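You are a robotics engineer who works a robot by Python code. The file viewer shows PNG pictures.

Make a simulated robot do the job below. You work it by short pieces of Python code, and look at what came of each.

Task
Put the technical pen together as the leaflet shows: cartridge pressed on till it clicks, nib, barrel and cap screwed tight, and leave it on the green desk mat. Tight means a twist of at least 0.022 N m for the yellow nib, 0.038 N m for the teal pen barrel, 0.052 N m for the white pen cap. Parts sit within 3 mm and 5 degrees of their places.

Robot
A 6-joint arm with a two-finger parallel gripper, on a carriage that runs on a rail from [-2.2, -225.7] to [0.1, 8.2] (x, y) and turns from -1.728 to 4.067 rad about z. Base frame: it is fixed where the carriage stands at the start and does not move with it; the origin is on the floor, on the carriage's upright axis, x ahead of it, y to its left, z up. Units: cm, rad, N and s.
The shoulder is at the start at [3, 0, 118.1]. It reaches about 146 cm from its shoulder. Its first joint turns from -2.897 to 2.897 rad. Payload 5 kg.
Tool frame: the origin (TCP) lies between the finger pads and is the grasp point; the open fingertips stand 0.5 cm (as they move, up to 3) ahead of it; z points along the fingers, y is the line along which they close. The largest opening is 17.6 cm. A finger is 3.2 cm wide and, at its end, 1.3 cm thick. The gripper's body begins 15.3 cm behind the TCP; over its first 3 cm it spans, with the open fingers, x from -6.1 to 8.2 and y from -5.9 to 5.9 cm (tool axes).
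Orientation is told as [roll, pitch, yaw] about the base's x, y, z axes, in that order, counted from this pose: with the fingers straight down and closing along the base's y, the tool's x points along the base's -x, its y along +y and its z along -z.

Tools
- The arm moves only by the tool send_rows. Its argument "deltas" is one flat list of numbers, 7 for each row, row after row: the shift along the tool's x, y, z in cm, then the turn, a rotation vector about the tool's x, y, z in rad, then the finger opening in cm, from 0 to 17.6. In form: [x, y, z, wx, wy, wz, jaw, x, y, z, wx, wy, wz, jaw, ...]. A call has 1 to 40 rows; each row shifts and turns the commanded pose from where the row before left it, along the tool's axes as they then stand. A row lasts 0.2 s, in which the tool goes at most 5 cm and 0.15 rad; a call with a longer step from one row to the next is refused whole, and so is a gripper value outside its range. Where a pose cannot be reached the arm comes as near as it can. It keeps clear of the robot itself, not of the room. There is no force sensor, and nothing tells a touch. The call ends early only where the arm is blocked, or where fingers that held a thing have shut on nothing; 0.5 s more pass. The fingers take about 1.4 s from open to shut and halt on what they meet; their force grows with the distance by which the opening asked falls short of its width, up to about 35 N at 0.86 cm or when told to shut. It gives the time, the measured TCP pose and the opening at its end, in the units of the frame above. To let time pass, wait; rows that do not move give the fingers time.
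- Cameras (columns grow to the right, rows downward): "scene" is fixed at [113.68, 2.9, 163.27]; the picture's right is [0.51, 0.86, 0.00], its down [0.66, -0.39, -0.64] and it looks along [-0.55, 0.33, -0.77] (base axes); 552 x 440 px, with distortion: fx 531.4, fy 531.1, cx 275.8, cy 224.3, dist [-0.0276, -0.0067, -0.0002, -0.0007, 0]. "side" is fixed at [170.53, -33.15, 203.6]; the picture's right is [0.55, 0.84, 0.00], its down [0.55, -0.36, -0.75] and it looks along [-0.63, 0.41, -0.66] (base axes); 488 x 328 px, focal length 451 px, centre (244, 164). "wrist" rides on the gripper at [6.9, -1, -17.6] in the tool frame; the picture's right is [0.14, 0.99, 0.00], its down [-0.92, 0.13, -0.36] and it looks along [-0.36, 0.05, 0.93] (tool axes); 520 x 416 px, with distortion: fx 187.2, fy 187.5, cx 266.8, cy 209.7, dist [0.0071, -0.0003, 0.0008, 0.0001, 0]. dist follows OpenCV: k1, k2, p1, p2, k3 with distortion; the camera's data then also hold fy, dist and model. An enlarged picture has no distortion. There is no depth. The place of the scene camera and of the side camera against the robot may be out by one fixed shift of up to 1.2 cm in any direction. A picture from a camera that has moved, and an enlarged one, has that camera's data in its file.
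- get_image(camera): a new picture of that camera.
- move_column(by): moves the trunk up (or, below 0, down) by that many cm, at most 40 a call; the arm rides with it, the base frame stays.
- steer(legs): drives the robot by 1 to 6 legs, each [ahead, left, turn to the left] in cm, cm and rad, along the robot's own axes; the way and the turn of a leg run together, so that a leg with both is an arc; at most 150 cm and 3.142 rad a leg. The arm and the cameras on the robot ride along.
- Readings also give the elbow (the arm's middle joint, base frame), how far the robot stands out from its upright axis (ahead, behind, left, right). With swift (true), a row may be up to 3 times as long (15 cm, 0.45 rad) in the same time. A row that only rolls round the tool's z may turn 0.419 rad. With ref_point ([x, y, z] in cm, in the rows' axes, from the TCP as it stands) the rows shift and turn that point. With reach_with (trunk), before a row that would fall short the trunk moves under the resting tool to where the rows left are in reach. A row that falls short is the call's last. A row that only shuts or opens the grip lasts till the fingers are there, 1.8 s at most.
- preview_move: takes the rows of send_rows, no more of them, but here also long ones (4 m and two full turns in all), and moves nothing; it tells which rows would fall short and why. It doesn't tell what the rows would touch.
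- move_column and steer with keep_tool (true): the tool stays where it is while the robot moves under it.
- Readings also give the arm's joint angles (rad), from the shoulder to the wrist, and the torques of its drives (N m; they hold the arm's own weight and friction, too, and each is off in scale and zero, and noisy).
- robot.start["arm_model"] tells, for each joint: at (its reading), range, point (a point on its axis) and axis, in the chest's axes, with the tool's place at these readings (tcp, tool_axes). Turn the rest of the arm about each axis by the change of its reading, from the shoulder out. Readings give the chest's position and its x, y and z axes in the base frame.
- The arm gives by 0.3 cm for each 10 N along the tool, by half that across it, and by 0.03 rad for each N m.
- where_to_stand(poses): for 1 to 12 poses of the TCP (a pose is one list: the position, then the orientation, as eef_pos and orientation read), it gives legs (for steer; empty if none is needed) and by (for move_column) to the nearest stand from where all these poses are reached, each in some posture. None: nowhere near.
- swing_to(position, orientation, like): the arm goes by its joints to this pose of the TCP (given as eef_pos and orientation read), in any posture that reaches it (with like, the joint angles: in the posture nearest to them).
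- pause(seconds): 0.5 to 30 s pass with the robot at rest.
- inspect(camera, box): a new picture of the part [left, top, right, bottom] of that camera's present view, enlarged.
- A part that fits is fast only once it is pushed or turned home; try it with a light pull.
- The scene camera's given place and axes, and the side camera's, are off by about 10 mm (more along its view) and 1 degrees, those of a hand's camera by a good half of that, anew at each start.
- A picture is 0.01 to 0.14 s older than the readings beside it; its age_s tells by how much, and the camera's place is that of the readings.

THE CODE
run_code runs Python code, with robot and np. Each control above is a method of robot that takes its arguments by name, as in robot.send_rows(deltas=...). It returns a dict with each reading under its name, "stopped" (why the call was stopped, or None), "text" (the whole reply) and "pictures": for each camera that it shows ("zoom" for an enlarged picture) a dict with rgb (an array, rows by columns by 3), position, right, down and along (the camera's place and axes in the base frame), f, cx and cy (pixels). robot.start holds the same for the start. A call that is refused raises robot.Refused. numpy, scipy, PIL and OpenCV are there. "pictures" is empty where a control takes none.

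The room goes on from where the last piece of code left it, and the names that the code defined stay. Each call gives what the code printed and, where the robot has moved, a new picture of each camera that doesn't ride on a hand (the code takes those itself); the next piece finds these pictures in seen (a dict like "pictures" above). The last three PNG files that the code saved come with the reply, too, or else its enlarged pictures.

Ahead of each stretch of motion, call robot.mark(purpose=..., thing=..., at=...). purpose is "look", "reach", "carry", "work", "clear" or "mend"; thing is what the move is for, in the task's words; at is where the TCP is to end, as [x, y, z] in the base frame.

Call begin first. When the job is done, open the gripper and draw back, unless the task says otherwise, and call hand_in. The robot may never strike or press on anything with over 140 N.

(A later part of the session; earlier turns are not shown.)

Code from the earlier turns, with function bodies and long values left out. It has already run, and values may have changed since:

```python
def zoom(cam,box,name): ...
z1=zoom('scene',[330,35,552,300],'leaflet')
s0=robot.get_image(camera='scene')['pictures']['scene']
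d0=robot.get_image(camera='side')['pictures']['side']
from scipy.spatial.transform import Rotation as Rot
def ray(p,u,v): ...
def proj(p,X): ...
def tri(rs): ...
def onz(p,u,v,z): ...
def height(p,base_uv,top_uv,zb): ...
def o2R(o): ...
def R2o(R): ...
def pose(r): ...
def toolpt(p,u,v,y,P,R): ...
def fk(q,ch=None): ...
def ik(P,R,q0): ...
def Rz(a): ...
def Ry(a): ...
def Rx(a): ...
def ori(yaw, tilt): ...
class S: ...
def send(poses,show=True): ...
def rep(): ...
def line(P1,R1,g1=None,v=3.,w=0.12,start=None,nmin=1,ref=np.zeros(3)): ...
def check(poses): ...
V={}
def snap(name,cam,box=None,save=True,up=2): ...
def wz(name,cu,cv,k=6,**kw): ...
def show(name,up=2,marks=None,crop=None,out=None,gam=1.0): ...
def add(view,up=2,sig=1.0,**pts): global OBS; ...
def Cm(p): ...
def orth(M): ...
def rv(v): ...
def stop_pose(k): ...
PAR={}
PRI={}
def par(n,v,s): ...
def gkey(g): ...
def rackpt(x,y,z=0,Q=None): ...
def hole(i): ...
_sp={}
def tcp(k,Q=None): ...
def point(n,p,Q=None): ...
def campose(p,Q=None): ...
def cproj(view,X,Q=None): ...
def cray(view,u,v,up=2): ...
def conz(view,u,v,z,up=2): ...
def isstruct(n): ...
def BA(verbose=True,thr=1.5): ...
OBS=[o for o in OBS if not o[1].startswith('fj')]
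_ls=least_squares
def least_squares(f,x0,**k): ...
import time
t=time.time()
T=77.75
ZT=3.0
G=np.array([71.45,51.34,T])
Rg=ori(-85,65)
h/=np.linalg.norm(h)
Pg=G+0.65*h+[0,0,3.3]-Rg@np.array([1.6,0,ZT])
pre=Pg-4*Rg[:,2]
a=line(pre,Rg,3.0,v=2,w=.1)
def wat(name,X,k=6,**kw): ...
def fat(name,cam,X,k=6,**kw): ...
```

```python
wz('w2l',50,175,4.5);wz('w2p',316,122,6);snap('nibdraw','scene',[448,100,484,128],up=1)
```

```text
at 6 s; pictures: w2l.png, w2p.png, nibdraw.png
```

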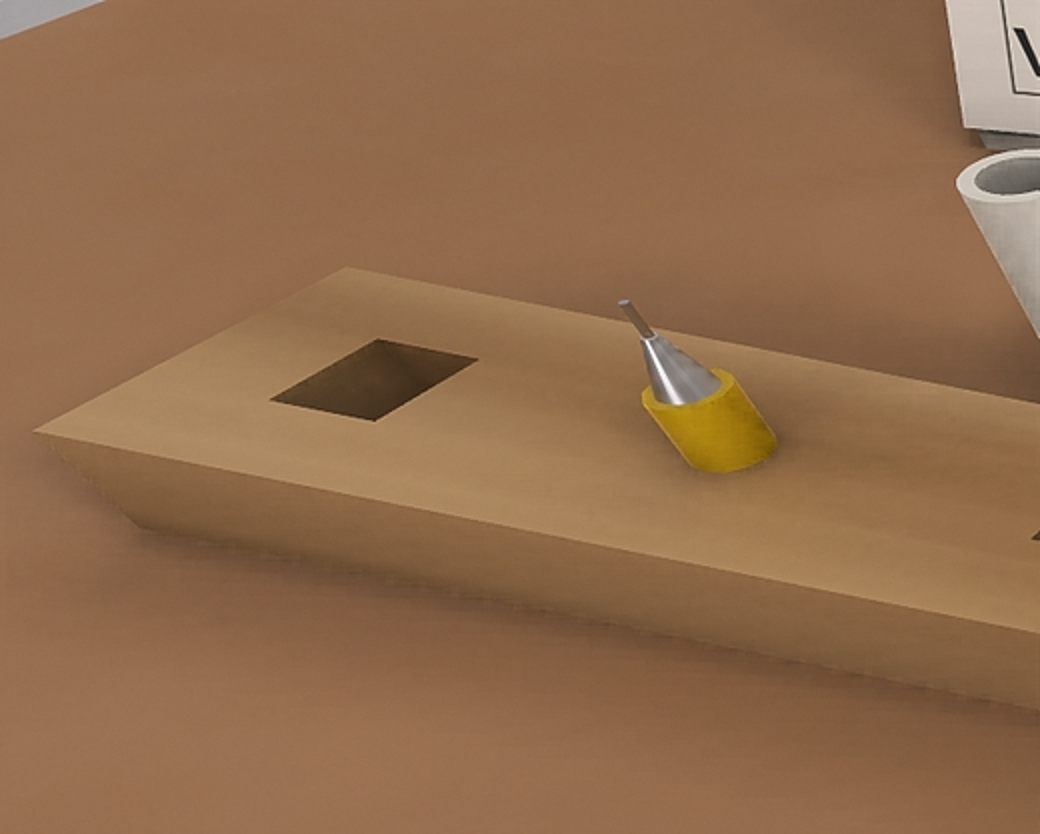

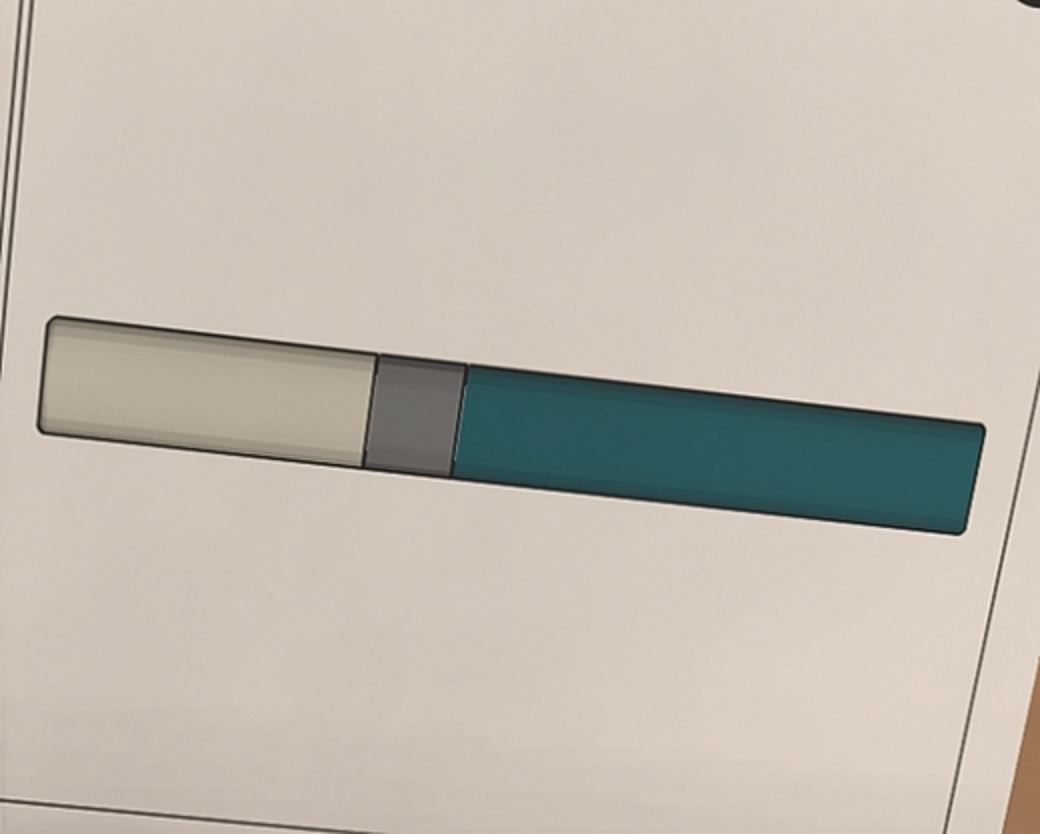

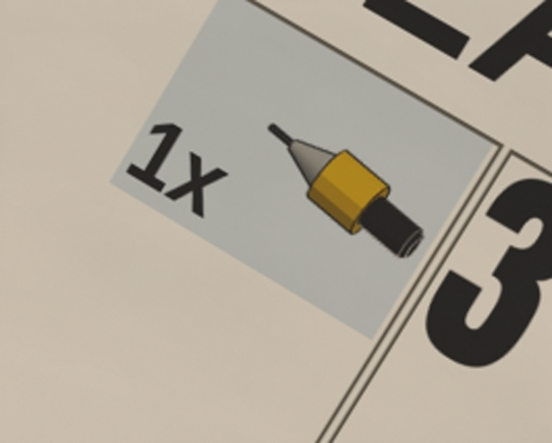

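```python
add('w2g',griptop=(538.5,246),mb=(793,369),fkpm=(102,443));add('w2g',sig=2,ftpm=(381,351),ftpp=(703,395),ftmp=(652,708))
add('w2r',nibtip=(66,280),captop=(283,210),carttop=(481,324),bartop=(690,257),h3a=(291,409),h3b=(319,386),h3c=(358,393),h3d=(332,418),h4a=(499,450),h4c=(554,433),h4d=(536,458),h5a=(688,497),h5c=(771,468),fkpm=(870,420),leafL=(280,163))
add('w2m',mb=(139,154),mc=(764,276),ma=(83,605),leafR=(387,59),fkpp=(202,217))
add('w2l',ra=(33,431),rb=(347,266),h1a=(270,399),h1b=(379,339),h1c=(479,359),h1d=(375,421),nibtip=(624,302));add('w2l',sig=2,rab=(139,528))
add('s2',fkpm=(289,293),fkpp=(583,589),mb=(1021,518),griptop=(744,329));add('s2',sig=2,ftpm=(545,325),ftmm=(458,474))
add('d2',fkpm=(357,259),fkpp=(496,373),mb=(731,381),ma=(306,586))
BA()
def circ(c,a,r,n=24):
    a=np.array(a,float);a/=np.linalg.norm(a);u=np.cross(a,[.3,.5,.81]);u/=np.linalg.norm(u);w=np.cross(a,u)
    t=np.arange(n)*2*np.pi/n;return np.array(c)+r*(np.outer(np.cos(t),u)+np.outer(np.sin(t),w))
def model(c,a,prof): return np.concatenate([circ(np.array(c)+np.array(a)*z,a,r) for z,r in prof])
def over(view,X,up=4,half=110,gam=.7,out=None):
    uv=cproj(view,X);m=(uv.min(0)+uv.max(0))/2;H,W=V[view]['rgb'].shape[:2]
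    x0=int(np.clip(m[0]-half,0,W-2*half));y0=int(np.clip(m[1]-half,0,H-2*half))
    show(view,up,uv,(x0,y0,x0+2*half,y0+2*half),gam=gam,out=out);print(view,'crop origin',x0,y0,'up',up)
T=PAR['rack'][2]-1.6
GP=[(0,.45),(1.3,.45),(1.3,.69),(2.5,.69),(2.5,.45),(3.25,.45),(4.15,.17)]
G=PAR['griptop'].copy();G[2]=T
over('w2g',model(G,[0,0,1],GP));over('zb',model(G,[0,0,1],GP),6,70)
for k in(0,1,2):
    P,R=tcp(k);p=[p for p in V.values() if p['stop']==k][0];print(k,P-p['P'],P-p['Pc'],Rot.from_matrix(R@p['Rc'].T).as_rotvec())
```

```text
scene [-1.7765, -0.185, -0.5938, -0.0039, -0.0026, 0.0118] +- [0.14  0.111 0.193 0.001 0.001 0.001]
side [-1.3011, 0.1342, -0.4034, 0.001, -0.0015, -0.0067] +- [0.321 0.22  0.322 0.001 0.001 0.001]
wrist [-0.3092, 0.2361, 0.0398, 0.0041, -0.0062, 0.0064] +- [0.025 0.017 0.077 0.001 0.001 0.   ]
fsc [0.0001, 0.001, 0.0008] +- [0.002 0.003 0.002]
rack [54.5374, 46.908, 79.4655, -0.0103, 25.0466, 4.0093, 5.0113, 1.5879] +- [0.05  0.064 0.07  0.001 0.046 0.011 0.009 0.022]
holes [1.4615, 0.6, 0.9961, 0.8978, 1.4571] +- [0.006 0.3   0.008 0.009 0.009]
mat [86.6082, 46.5938, 78.0845, -0.0104, 23.972, 16.9618] +- [0.042 0.063 0.072 0.001 0.039 0.031]
knuck [1.699, 1.8214, 4.3709, 2.0, 1.4, 8.3] +- [0.011 0.008 0.023 1.    1.    1.   ]
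stop1 [-0.0225, 0.0393, 0.0043, -0.0016, 0.0006, -0.0005] +- [0.034 0.037 0.038 0.001 0.001 0.001]
nibtip [49.5165, 46.9626, 81.7563] +- [0.058 0.065 0.071]
captop [52.3575, 50.3351, 82.2762] +- [0.058 0.07  0.078]
carttop [59.5541, 46.8352, 82.9077] +- [0.048 0.063 0.075]
bartop [64.5548, 46.7896, 85.5944] +- [0.041 0.06  0.069]
griptop [71.4318, 51.3108, 82.0236] +- [0.039 0.066 0.069]
leafR [85.427, 64.2419, 79.0056] +- [0.05  0.09  0.081]
leafL [45.8142, 57.0764, 79.0447] +- [0.086 0.092 0.097]
stop0 [-0.0118, -0.0084, 0.0158, 0.0016, 0.0003, 0.0008] +- [0.041 0.044 0.045 0.001 0.001 0.001]
zt18 [0.37] +- [0.066]
zt4 [2.9059] +- [0.076]
stop2 [0.0433, -0.0289, -0.0181, 0.0001, 0.0006, 0.0001] +- [0.036 0.044 0.042 0.001 0.001 0.001]
zt3 [2.844] +- [0.069]
rms 0.6978118233477208
w2g crop origin 147 89 up 4
zb crop origin 386 279 up 6
0 [ 0.077 -0.001  0.159] [ 0.077 -0.001  0.159] [ 0.001 -0.     0.001]
1 [0.159 0.153 0.024] [0.069 0.133 0.064] [-0.007  0.002 -0.001]
2 [ 0.117 -0.07  -0.059] [ 0.092 -0.023  0.092] [-0.001 -0.001 -0.   ]
at 6 s; pictures: w2g.png, zb.png
```

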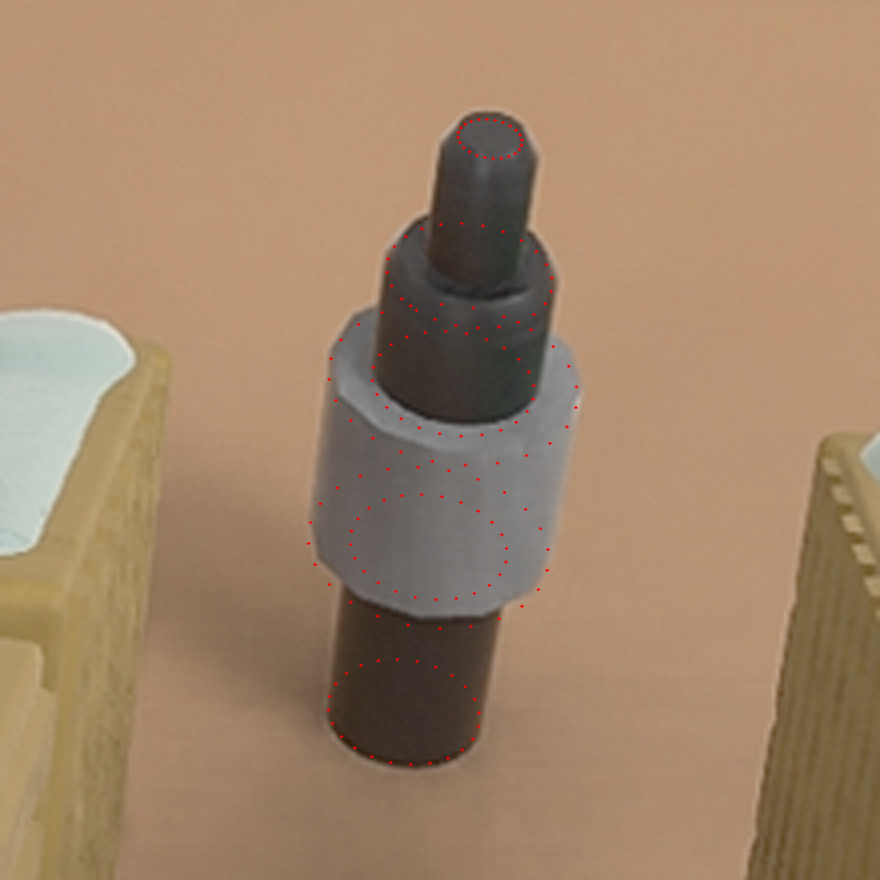

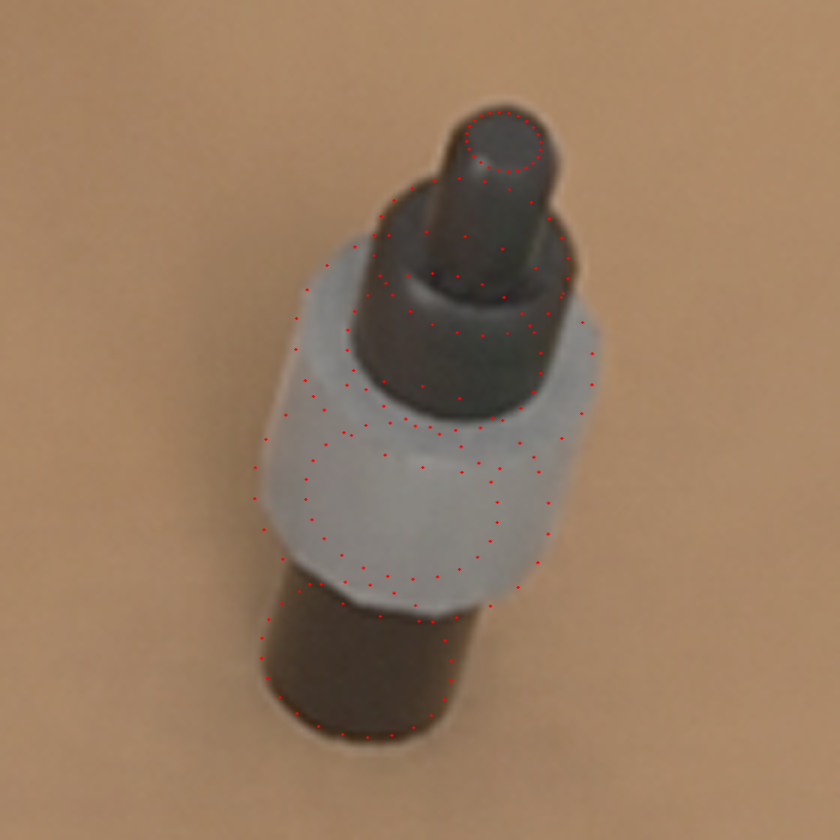

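```python
GP=[(0,.465),(1.4,.465),(1.4,.69),(2.6,.69),(2.6,.46),(3.3,.46),(4.2,.17)]
S.P=S.P+np.array([.08,.02,.10])
# leaflet slope
L0=PAR['leafL'];L1=PAR['leafR'];eL=(L1-L0)/np.linalg.norm(L1-L0)
V['z1']=dict(z1,cam='scene',stop=0,P=V['w0']['P'],R=V['w0']['R'],g=17.58)
o,d=cray('z1',284,47,1);X=o+d*((L0-o)@eL)/(d@eL);print('leaflet top-left',X,'lean',np.degrees(np.arctan2(np.linalg.norm((X-L0)[:2]),(X-L0)[2])))
ZT=2.78
Pg=G+0.68*h+[0,0,3.2]-Rg@np.array([1.6,0,ZT]);print(Pg)
robot.mark(purpose='reach',thing='grip section',at=Pg.tolist())
send(line(Pg,Rg,2.6,v=1.0)+[(Pg,Rg,0.85)])
wat('w3g',G+[0,0,2]);fat('s3','scene',G+[0,-2,2])
def where():
    _sp.clear();P,R=tcp(len(S.log));print('tcp',P,'vs cmd',P-S.P,Rot.from_matrix(R@S.R.T).as_rotvec());return P,R
where()
over('w3g',model(G,[0,0,1],GP))
```

```text
leaflet top-left [ 43.482  70.091 101.54 ] lean 30.44444171302951
[71.651 48.805 80.79 ]
t 8.1 pos [71.52 48.76 80.71] err [-0.131 -0.045 -0.08 ] roterr [ 0.002 -0.001  0.001] grip 1.42 
 q [-0.257, 1.152, 0.0, 1.817, 1.656, 1.114, 0.188] tau [2.14, -67.51, -0.81, -6.81, 0.5, 2.88, -0.02] chest [0.05, -0.05, 118.16]
tcp [71.54  48.723 80.753] vs cmd [-0.111 -0.081 -0.037] [-0.    -0.     0.002]
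w3g crop origin 150 94 up 4
at 8 s; pictures: scene, side, s3.png, w3g.png
```

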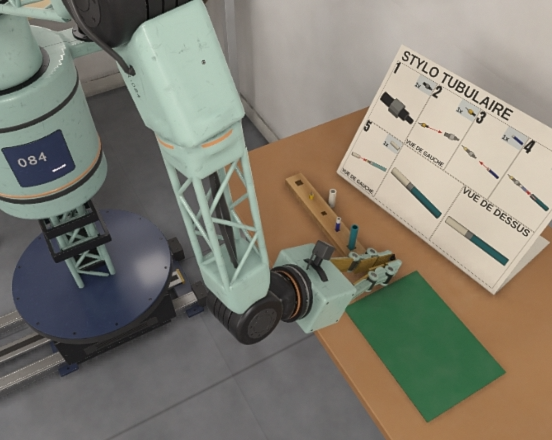

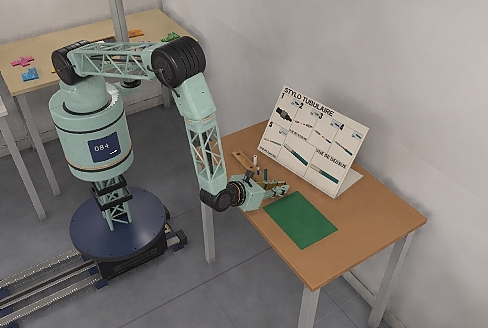

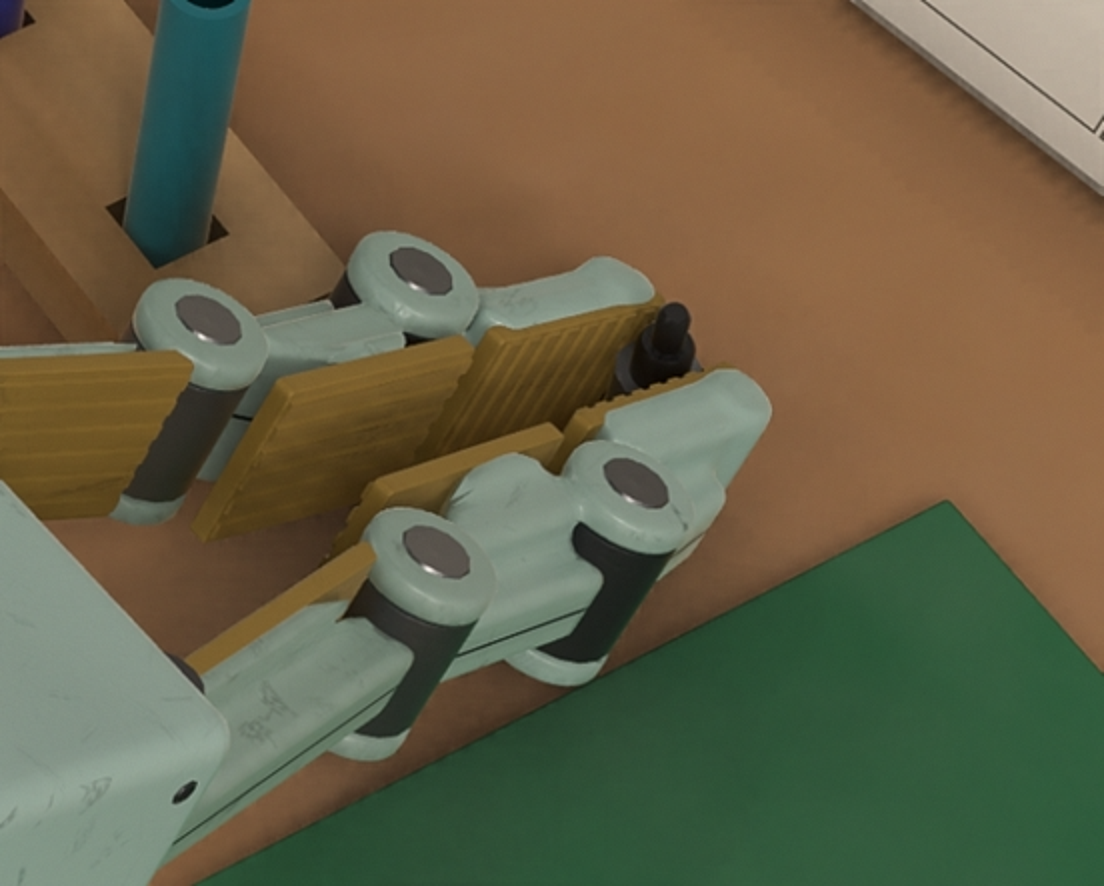

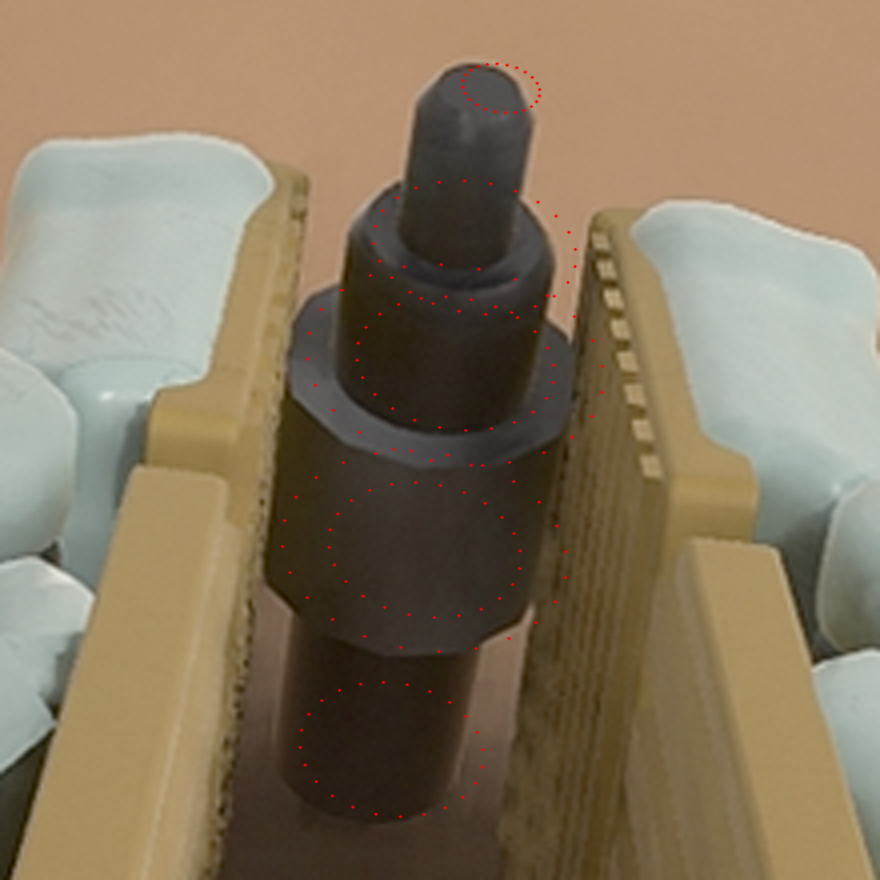

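```python
add('s3',fkpm=(421,271),fkpp=(636,484))
BA(False);print(PAR['zt1'])
P,R=where()
po=R.T@(G-P);po[1]=0;pa=R.T@np.array([0,0,1.]);print(po,pa)
def smooth(s): return s*s*(3-2*s)
def arc(P1,R1,lift,ref,n,g1=None,start=None,Rf=None):
    P0,R0_,g0=start if start else (S.P,S.R,S.g);g1=g0 if g1 is None else g1
    w=Rot.from_matrix(R0_.T@R1).as_rotvec();A=P0+R0_@ref;B=np.array(P1)+R1@ref;out=[]
    l0,l1=lift if hasattr(lift,'__len__') else (lift,lift)
    A1=A+[0,0,l0];B1=B+[0,0,l1]
    for i in range(1,n+1):
        s=i/n;s=.5*s+.5*smooth(s);e=smooth(s)
        R=Rf(e) if Rf else R0_@Rot.from_rotvec(w*e).as_matrix()
        X=(1-s)**3*A+3*s*(1-s)**2*A1+3*s*s*(1-s)*B1+s**3*B
        out.append((X-R@ref,R,g1))
    return out
def steps(poses):
    P,R=S.P,S.R;a=b=0
    for p,r,g in poses:
        a=max(a,np.linalg.norm(p-P));b=max(b,Rot.from_matrix(R.T@r).magnitude());P,R=p,r
    print('max step',round(a,2),round(b,3))
MZ=PAR['mat'][2]
col=po+2.0*pa
Rl=ori(-85,-25);Pl=np.array([79,47,MZ+0.69+0.22])-Rl@col
a=arc(Pl,Rl,3,col,22);steps(a);check(a)
print('corner above mat',(Pl+Rl@np.array([1.6,0,PAR['zt1'][0]]))[2]-MZ)
robot.mark(purpose='carry',thing='grip section',at=Pl.tolist())
send(a)
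wat('w4g',Pl+Rl@col);fat('s4','scene',Pl+Rl@col)
P,R=where()
print('corner above mat',(P+R@np.array([1.6,0,PAR['zt1'][0]]))[2]-MZ,'axis',(P+R@col)[2]-MZ)
over('w4g',model(P+R@po,R@pa,GP),3,140);over('s4',model(P+R@po,R@pa,GP),4,110)
```

```text
rms 0.7492193395656558
  out ('s3', 'fkpm') [-1.457 -1.318]
[2.948]
tcp [71.605 48.7   80.677] vs cmd [-0.046 -0.105 -0.113] [-0.    -0.     0.002]
[-1.441  0.     3.56 ] [ 0.906  0.    -0.423]
max step 0.65 0.133
n 22 qmin [-0.692  0.92  -0.     1.233 -0.406  0.504  0.192] qmax [-0.258  1.148  0.     1.832  1.658  1.109  2.423] end [-0.692  1.126  0.     1.233 -0.406  1.078  2.423]
corner above mat 0.17864601429867832
t 13.0 pos [78.92 47.71 81.7 ] err [-0.009 -0.097  0.002] roterr [-0.002  0.006 -0.004] grip 1.42 
 q [-0.689, 1.129, 0.0, 1.225, -0.401, 1.086, 2.417] tau [1.14, -77.42, -1.34, -15.88, -0.84, 0.86, 0.03] chest [0.06, -0.04, 118.16]
tcp [79.038 47.779 81.784] vs cmd [ 0.109 -0.028  0.086] [-0.002  0.006 -0.003]
corner above mat 0.26393154133737085 axis 0.997054982532859
w4g crop origin 124 69 up 3
s4 crop origin 162 113 up 4
at 13 s; pictures: scene, side, w4g.png, s4.png
```

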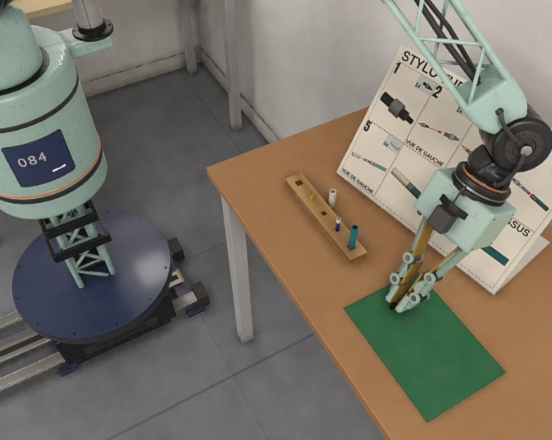

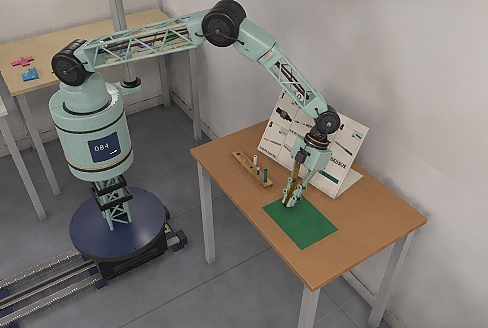

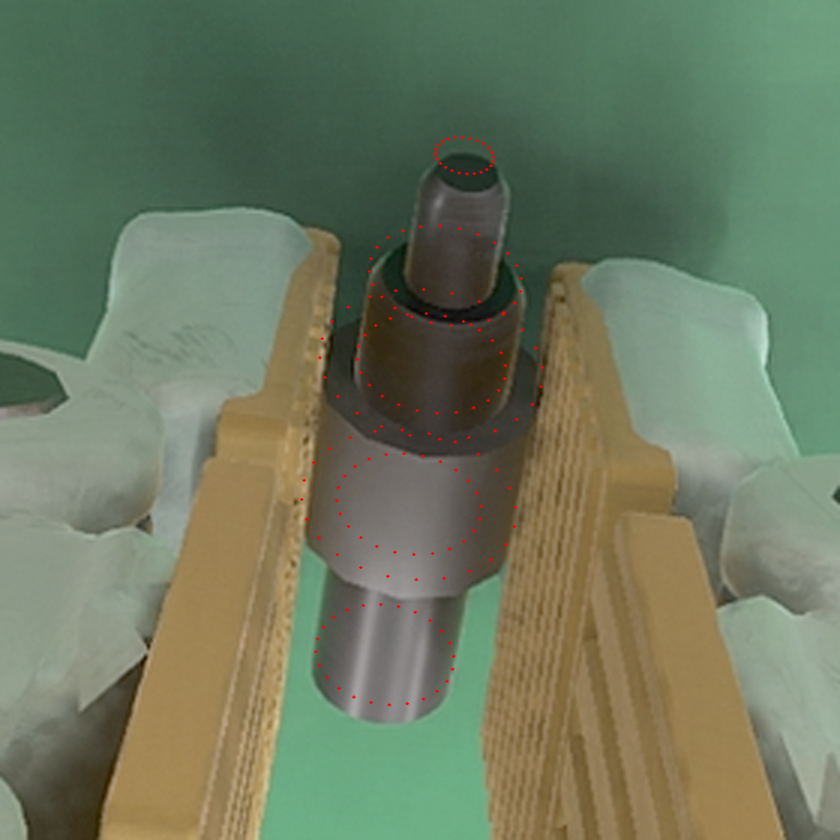

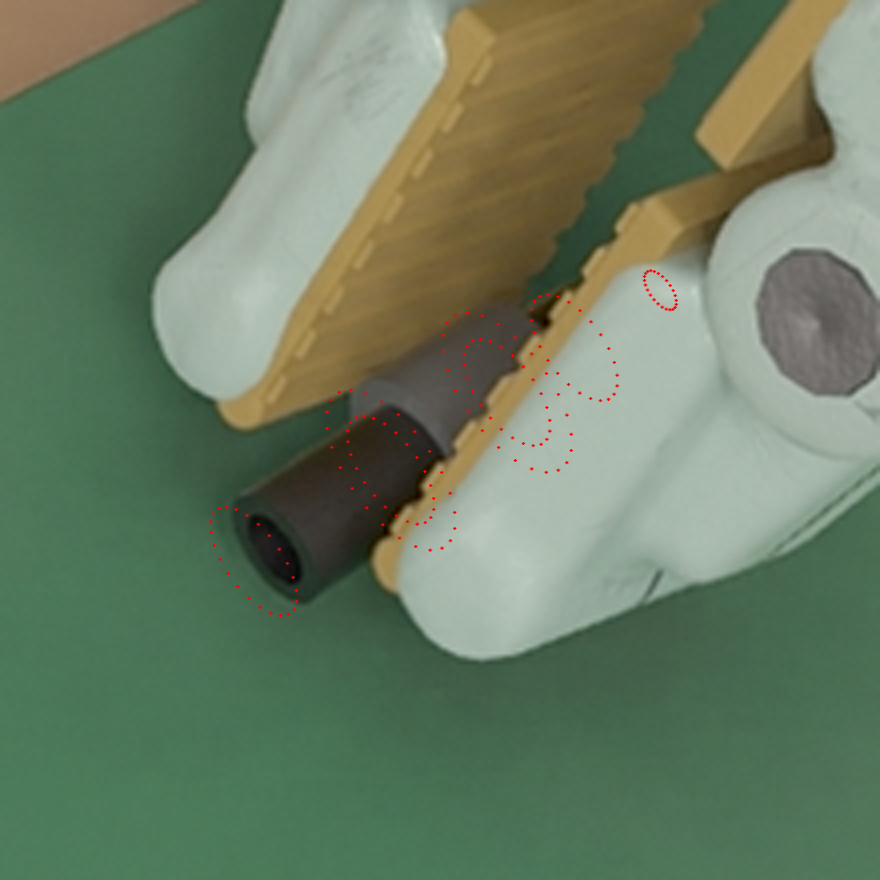

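```python
from scipy.ndimage import map_coordinates,gaussian_filter
SP=[0.1]*3+[0.002]*3
EDG={}
def group_edges(gname,view):
    "list of (A,B,t) corner names + sample fractions"
    if gname[0]=='h': return [(gname+a,gname+b,np.linspace(.12,.88,9)) for a,b in('ab','bc','cd','da')]
    i='abcd'.index(gname[1]);return [(gname,'m'+'abcd'[(i+s)%4],np.linspace(.02,.22,10)) for s in(1,-1)]
def edge3(a,b,view,Q=None):
    p=V[view];A,B=point(a,p,Q),point(b,p,Q)
    if a[0]=='m':
        Q_=Q or PAR;M=(A+B)/2
        if (M-Q_['mat'][:3])@(p['position']-M)>0:
            A=A-[0,0,Q_['math'][0]];B=B-[0,0,Q_['math'][0]]
    return A,B
par('math',0.2,0.05)
def find_edges(view,gname,rng):
    im=V[view]['rgb'].astype(float);im=np.stack([gaussian_filter(im[...,c],.7) for c in range(3)],-1);H,W=im.shape[:2]
    cen=hole(int(gname[1])) if gname[0]=='h' else PAR['mat'][:3];out=[]
    for a,b,ts in group_edges(gname,view):
        A,B=edge3(a,b,view);X=A+np.outer(ts,B-A);uv=cproj(view,X)
        d=uv[-1]-uv[0];d/=np.linalg.norm(d);n=np.array([-d[1],d[0]])
        if (cproj(view,X[0]+.02*(cen-X[0]))[0]-uv[0])@n>0: n=-n
        pts=[]
        for q in uv:
            s=np.arange(-rng-4,rng+4.01,.25);xy=q+np.outer(s,n)
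            if xy.min()<1 or xy[:,0].max()>W-1 or xy[:,1].max()>H-1: continue
            c=np.stack([map_coordinates(im[...,k],[xy[:,1]-.5,xy[:,0]-.5],order=1) for k in range(3)],1)
            f=c.sum(1) if gname[0]=='h' else c[:,0]-c[:,1]
            idx=np.arange(16,len(s)-16);g=f[idx+3]-f[idx-3];ci,co=c[idx-10],c[idx+10]
            if gname[0]=='h': ok=(ci.sum(1)<.72*co.sum(1))&(co[:,0]>1.1*co[:,1])&(co[:,1]>1.2*co[:,2])&(co[:,2]>.36*co[:,0])&(ci[:,0]>.95*ci[:,1])
            else: ok=(ci[:,1]>1.25*ci[:,0])&(ci[:,1]>1.2*ci[:,2])&(co[:,0]>1.2*co[:,1])&(co[:,2]>.36*co[:,0])
            if not ok.any(): continue
            j=np.argmax(np.where(ok,g,-1e9))
            if g[j]<12 or j in(0,len(g)-1) or g[j]<max(g[j-1],g[j+1]): continue
            pts.append(q+n*s[idx[j]])
        if len(pts)>=2: out.append((a,b,np.array(pts)))
    return out
def eres(view,Q=None):
    out=[]
    for a,b,pts in EDG[view]:
        A,B=edge3(a,b,view,Q);uv=cproj(view,np.array([A,A+.2*(B-A)]),Q);d=uv[1]-uv[0];d/=np.linalg.norm(d)
        out.append((pts-uv[0])@np.array([-d[1],d[0]])/(1.0 if a[0]=='h' else 2.0))
    return np.concatenate(out) if out else np.zeros(0)
def localize(groups=('h1','h2','h3','h4','h5','ma','mb','mc','md'),quiet=False):
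    k=len(S.log);key='stop%d'%k;par(key,[0]*6,SP);_sp.clear()
    snap('_w','wrist',save=False);o,C,f=campose(V['_w']);vs=[]
    for gname in groups:
        X=hole(int(gname[1])) if gname[0]=='h' else point(gname,None)*.9+.1*PAR['mat'][:3]
        u,v=cproj('_w',X)[0]
        if (X-o)@C[:,2]>3 and 5<u<515 and 5<v<345:
            n='L%d%s'%(k,gname);wz(n,u,v,save=False);vs.append((n,gname))
    del V['_w']
    for rng in(16,5,3):
        for n,gname in vs: EDG[n]=find_edges(n,gname,rng)
        def fn(x):
            Q=dict(PAR);Q[key]=x;return np.concatenate([eres(n,Q) for n,_ in vs]+[x/np.array(SP)])
        s=_ls(fn,PAR[key],x_scale=SP,loss='soft_l1' if rng==16 else 'cauchy',f_scale=1.0);PAR[key]=s.x
    if not quiet: print('loc',{g:(len(eres(n)),round(float(np.median(np.abs(eres(n)))),2)) for n,g in vs if len(eres(n))},'corr',s.x.round(4).tolist(),'sd',np.sqrt(np.abs(np.diag(np.linalg.pinv(s.jac.T@s.jac))))[:3])
    return where()
NOH2=('h1','h3','h4','h5','ma','mb','mc','md')
P,R=localize(NOH2)
snap('w4','wrist');show('s4');show('w3g')
```

```text
loc {'h3': (36, 0.5), 'h4': (23, 0.5), 'h5': (5, 0.48), 'ma': (2, 0.82), 'mb': (19, 0.36), 'mc': (20, 0.02), 'md': (20, 0.12)} corr [0.0313, 0.1907, -0.1666, 0.0013, 0.0, -0.0002] sd [0.01  0.006 0.006]
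tcp [79.07  47.97  81.617] vs cmd [ 0.141  0.162 -0.081] [-0.001  0.006 -0.003]
at 13 s; pictures: w4.png, s4.png, w3g.png
```

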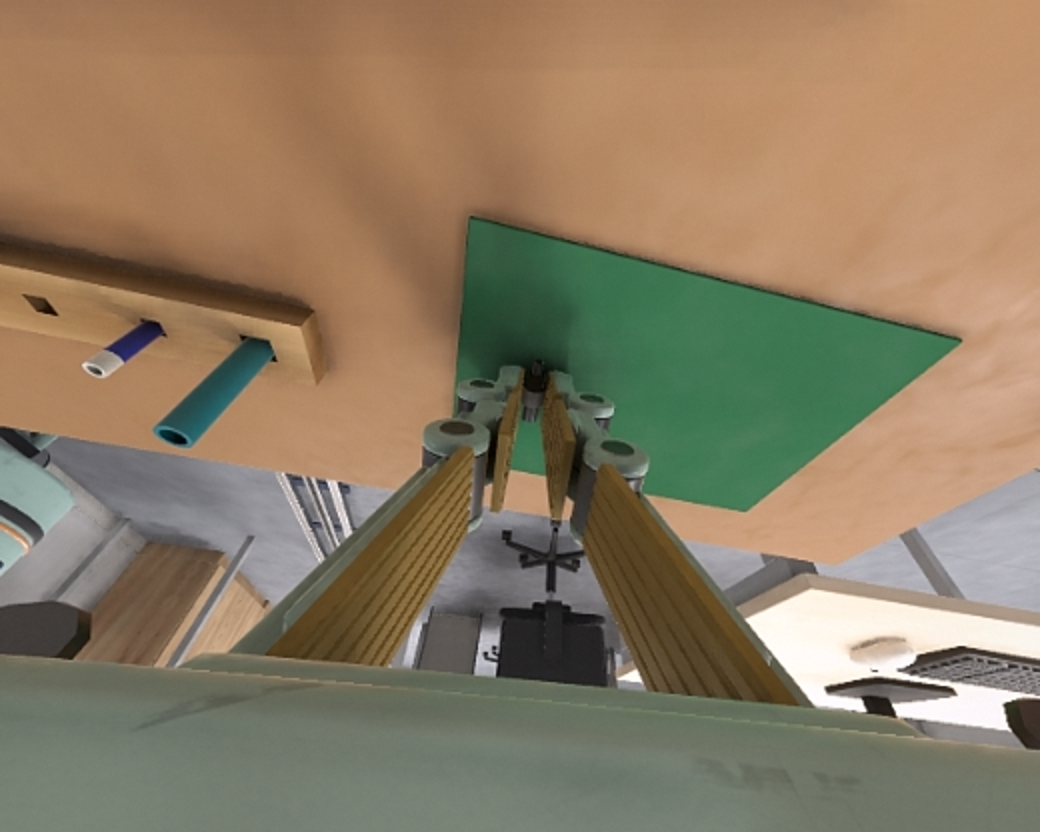

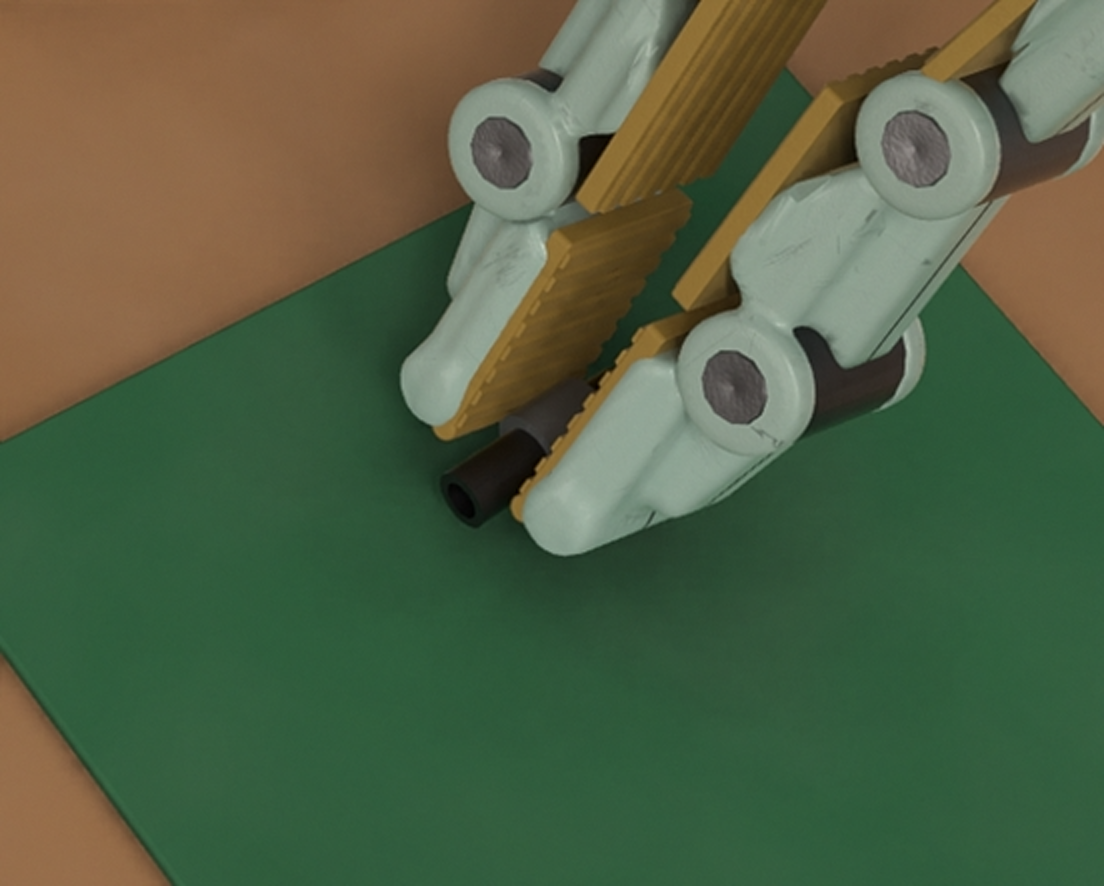

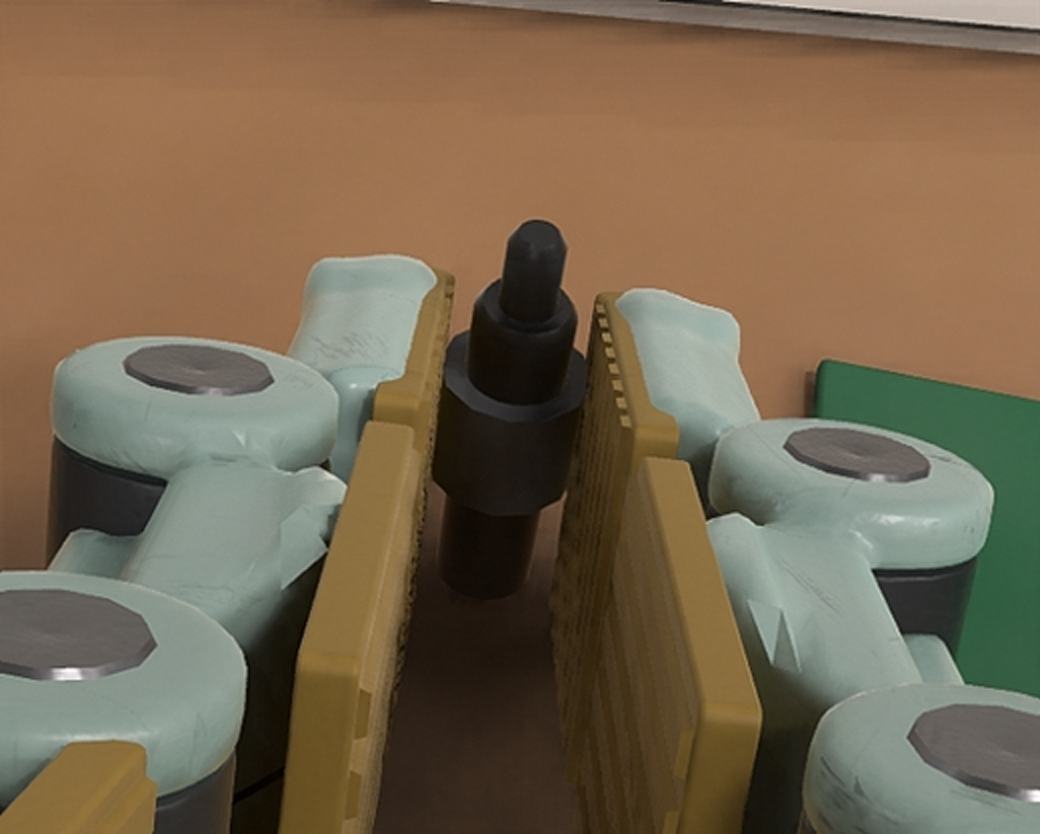

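```python
add('s4',fkmm=(501,153),fkmp=(735,387))
add('w3g',fkpm=(199,368),fkpp=(857,454),mb=(822,359));add('w3g',sig=2,ftpm=(456,272),ftpp=(596,292))
_point=point
def point(n,p,Q=None):
    Q=Q or PAR
    if n not in Q and n[0]=='f':
        sx=1 if n[2]=='p' else -1;sy=1 if n[3]=='p' else -1;g=p['g'];zt=Q[gkey(g)][0]
        a=np.array({'t':(1.6,0,0),'k':Q['knuck'][:3]}[n[1]],float);a[1]+=Q.get('gy%d'%p['stop'],[0,0])[n[1]=='k' and 1 or 0]
        P,R=tcp(p['stop'],Q);return P+R@np.array([sx*a[0],sy*(g/2+a[1]),zt-a[2]])
    return _point(n,p,Q)
def BA(verbose=True,thr=1.5):
    _sp.clear()
    for v,n,u,w,s in OBS:
        p=V[v]
        if not isstruct(n): par(n,[60,50,80],100)
        if n[0]=='f' and isstruct(n): par(gkey(p['g']),*((0.5,.1) if p['g']>17 else (2.9,.5)));par('gy%d'%p['stop'],[0,0],.02 if p['g']>2 else .1)
        if p['cam']=='wrist' or n[0]=='f': par('stop%d'%p['stop'],[0]*6,SP)
    names=list(PAR);sz=np.cumsum([0]+[len(PAR[n]) for n in names])
    un=lambda x:{n:x[sz[i]:sz[i+1]] for i,n in enumerate(names)}
    m=np.concatenate([PRI[n][0] for n in names]);sg=np.concatenate([PRI[n][1] for n in names])
    by={}
    for o in OBS: by.setdefault(o[0],[]).append(o)
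    def f(x):
        Q=un(x);out=[]
        for v,os_ in by.items():
            uv=cproj(v,np.array([point(o[1],V[v],Q) for o in os_]),Q)
            out.append(((uv-np.array([o[2:4] for o in os_]))/(0.5*np.array([[o[4]] for o in os_]))).ravel())
        return np.concatenate(out+[eres(v,Q) for v in EDG]+[(x-m)/sg])
    s=_ls(f,np.concatenate([PAR[n] for n in names]),x_scale=np.minimum(sg,1),max_nfev=4)
    s=_ls(f,s.x,x_scale=np.minimum(sg,1),loss='soft_l1',f_scale=1,max_nfev=8)
    PAR.update(un(s.x));sd=un(np.sqrt(np.diag(np.linalg.inv(s.jac.T@s.jac))))
    if verbose:
        for n in names:
            if not n.startswith(('gy','leaf')): print(n,PAR[n].round(4).tolist(),'+-',sd[n][:3])
    ol=[o for os_ in by.values() for o in os_];res=s.fun[:2*len(ol)].reshape(-1,2)
    print('rms',np.sqrt((res**2).mean()))
    for o,e in zip(ol,res):
        if np.linalg.norm(e)*.5>thr: print('  out',o[:2],e*.5*o[4])
PRI['rack']=(np.array([54,48.5,78,-0.025,25,4,5,1.6]),np.array([5,5,5,.1,.02,.01,.005,.03]))
PRI['mat']=(np.array([87,48,76.5,-0.025,24,17]),np.array([5,5,5,.1,.03,.03]))
BA()
print(PAR['gy3'],PAR['gy4'])
for k in range(5):
    P,R=tcp(k);p=[p for p in V.values() if p['stop']==k][0];print(k,P-p['P'],P-p['Pc'],Rot.from_matrix(R@p['Rc'].T).as_rotvec())
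T=PAR['rack'][2]-1.6;MZ=PAR['mat'][2];G=PAR['griptop'].copy();G[2]=T
P,R=tcp(3);po=R.T@(G-P);po[1]=0
P,R=tcp(4);col=po+2*pa
print('corner above mat',(P+R@np.array([1.6,0,PAR['zt1'][0]]))[2]-MZ,'axis',(P+R@col)[2]-MZ)
over('w4g',model(P+R@po,R@pa,GP),3,140);over('s4',model(P+R@po,R@pa,GP),4,110)
```

```text
scene [-1.7177, -0.3296, -0.5595, -0.0027, -0.0022, 0.0121] +- [0.17  0.152 0.241]
side [-1.4002, 0.062, -0.5887, 0.002, -0.0012, -0.0065] +- [0.37  0.274 0.381]
wrist [-0.3164, 0.2218, 0.0551, 0.0035, -0.0052, 0.0061] +- [0.03  0.018 0.097]
fsc [0.0022, 0.0015, 0.0005] +- [0.003 0.003 0.002]
rack [54.5177, 46.8436, 79.537, -0.0101, 25.0055, 4.002, 5.0037, 1.5936] +- [0.057 0.077 0.084]
holes [1.4586, 0.6, 1.0055, 0.9067, 1.4575] +- [0.007 0.3   0.006]
mat [86.5492, 46.5212, 78.1735, -0.0101, 23.9673, 16.9603] +- [0.058 0.076 0.083]
knuck [1.7189, 1.8071, 4.4179, 2.0, 1.4, 8.3] +- [0.014 0.016 0.037]
stop1 [-0.0583, -0.0079, 0.0608, -0.0038, 0.0003, -0.0004] +- [0.056 0.06  0.065]
nibtip [49.4986, 46.8987, 81.8199] +- [0.061 0.079 0.086]
captop [52.3413, 50.263, 82.347] +- [0.066 0.082 0.095]
carttop [59.519, 46.7774, 82.9597] +- [0.061 0.077 0.091]
bartop [64.5121, 46.7364, 85.6364] +- [0.058 0.075 0.087]
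griptop [71.3865, 51.2448, 82.0891] +- [0.057 0.077 0.085]
stop0 [-0.0161, -0.0365, 0.0043, 0.002, -0.0005, 0.0011] +- [0.074 0.076 0.083]
zt18 [0.4012] +- [0.09]
zt4 [2.9744] +- [0.098]
stop2 [0.0007, -0.0926, 0.0179, 0.0006, 0.0011, 0.0007] +- [0.055 0.072 0.061]
zt3 [2.8842] +- [0.092]
zt1 [2.7444] +- [0.093]
stop3 [0.1482, 0.0289, 0.0088, 0.0007, 0.0005, 0.0001] +- [0.058 0.073 0.064]
math [0.2064] +- [0.042]
stop4 [-0.0005, 0.1691, -0.1096, 0.0004, -0.0005, -0.0006] +- [0.056 0.102 0.063]
rms 0.6968974118188092
  out ('fL0', 'ftpm') [-0.056  3.362]
[-0.057 -0.067] [ 0.    -0.054]
0 [ 0.073 -0.029  0.147] [ 0.073 -0.029  0.147] [ 0.002 -0.001  0.001]
1 [0.123 0.106 0.081] [0.033 0.086 0.121] [-0.009  0.002 -0.001]
2 [ 0.074 -0.133 -0.024] [ 0.049 -0.087  0.128] [-0.    -0.001  0.   ]
3 [ 0.168 -0.008  0.052] [ 0.037 -0.052 -0.028] [0.    0.    0.002]
4 [ 0.118  0.238 -0.026] [ 0.109  0.141 -0.024] [-0.002  0.005 -0.003]
corner above mat 0.33655666993891487 axis 0.9936799800926082
w4g crop origin 124 75 up 3
s4 crop origin 168 111 up 4
at 13 s; pictures: w4g.png, s4.png
```

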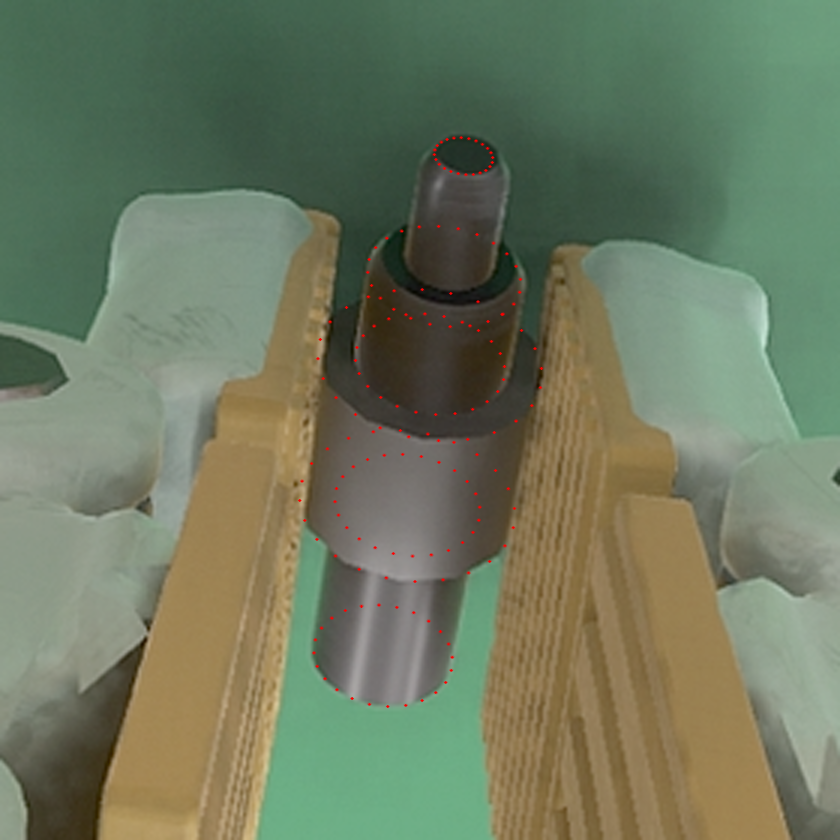

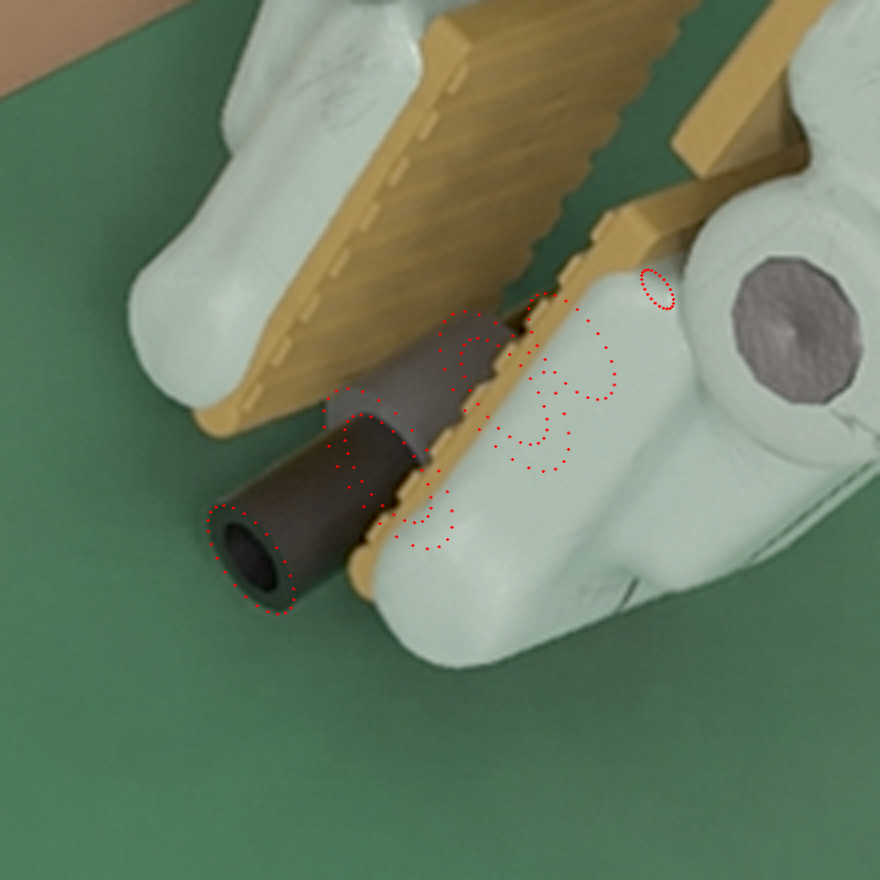

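```python
ZT=2.75
P4,R4=tcp(4)
Go=P4+R4@po;Go[2]=MZ+.675;Ga=R4@pa;Ga[2]=0;Ga/=np.linalg.norm(Ga)
P1=S.P+[0,0,-.2]
robot.mark(purpose='carry',thing='grip section',at=P1.tolist())
send([(P1,S.R,S.g),(P1,S.R,S.g),(P1,S.R,2.2)])
wat('w5g',Go+2*Ga);fat('s5','scene',Go+2*Ga)
localize(NOH2)
over('w5g',model(Go,Ga,GP),3,140);over('s5',model(Go,Ga,GP),4,110)
```

```text
t 13.9 pos [79.01 47.7  81.66] err [ 0.081 -0.107  0.162] roterr [-0.002  0.006 -0.006] grip 2.2 
 q [-0.689, 1.129, 0.0, 1.227, -0.401, 1.084, 2.419] tau [1.72, -75.97, -1.4, -13.85, -0.91, 0.82, 0.17] chest [0.04, -0.05, 118.16]
loc {'h3': (36, 0.22), 'h4': (23, 0.27), 'h5': (5, 0.31), 'ma': (3, 0.26), 'mb': (19, 0.33), 'mc': (20, 0.12), 'md': (20, 0.12)} corr [-0.0069, 0.1697, -0.1068, 0.0008, 0.0001, -0.0008] sd [0.009 0.006 0.005]
tcp [79.008 47.933 81.615] vs cmd [0.079 0.125 0.117] [-0.     0.005 -0.003]
w5g crop origin 118 74 up 3
s5 crop origin 161 112 up 4
at 14 s; pictures: scene, side, w5g.png, s5.png
```

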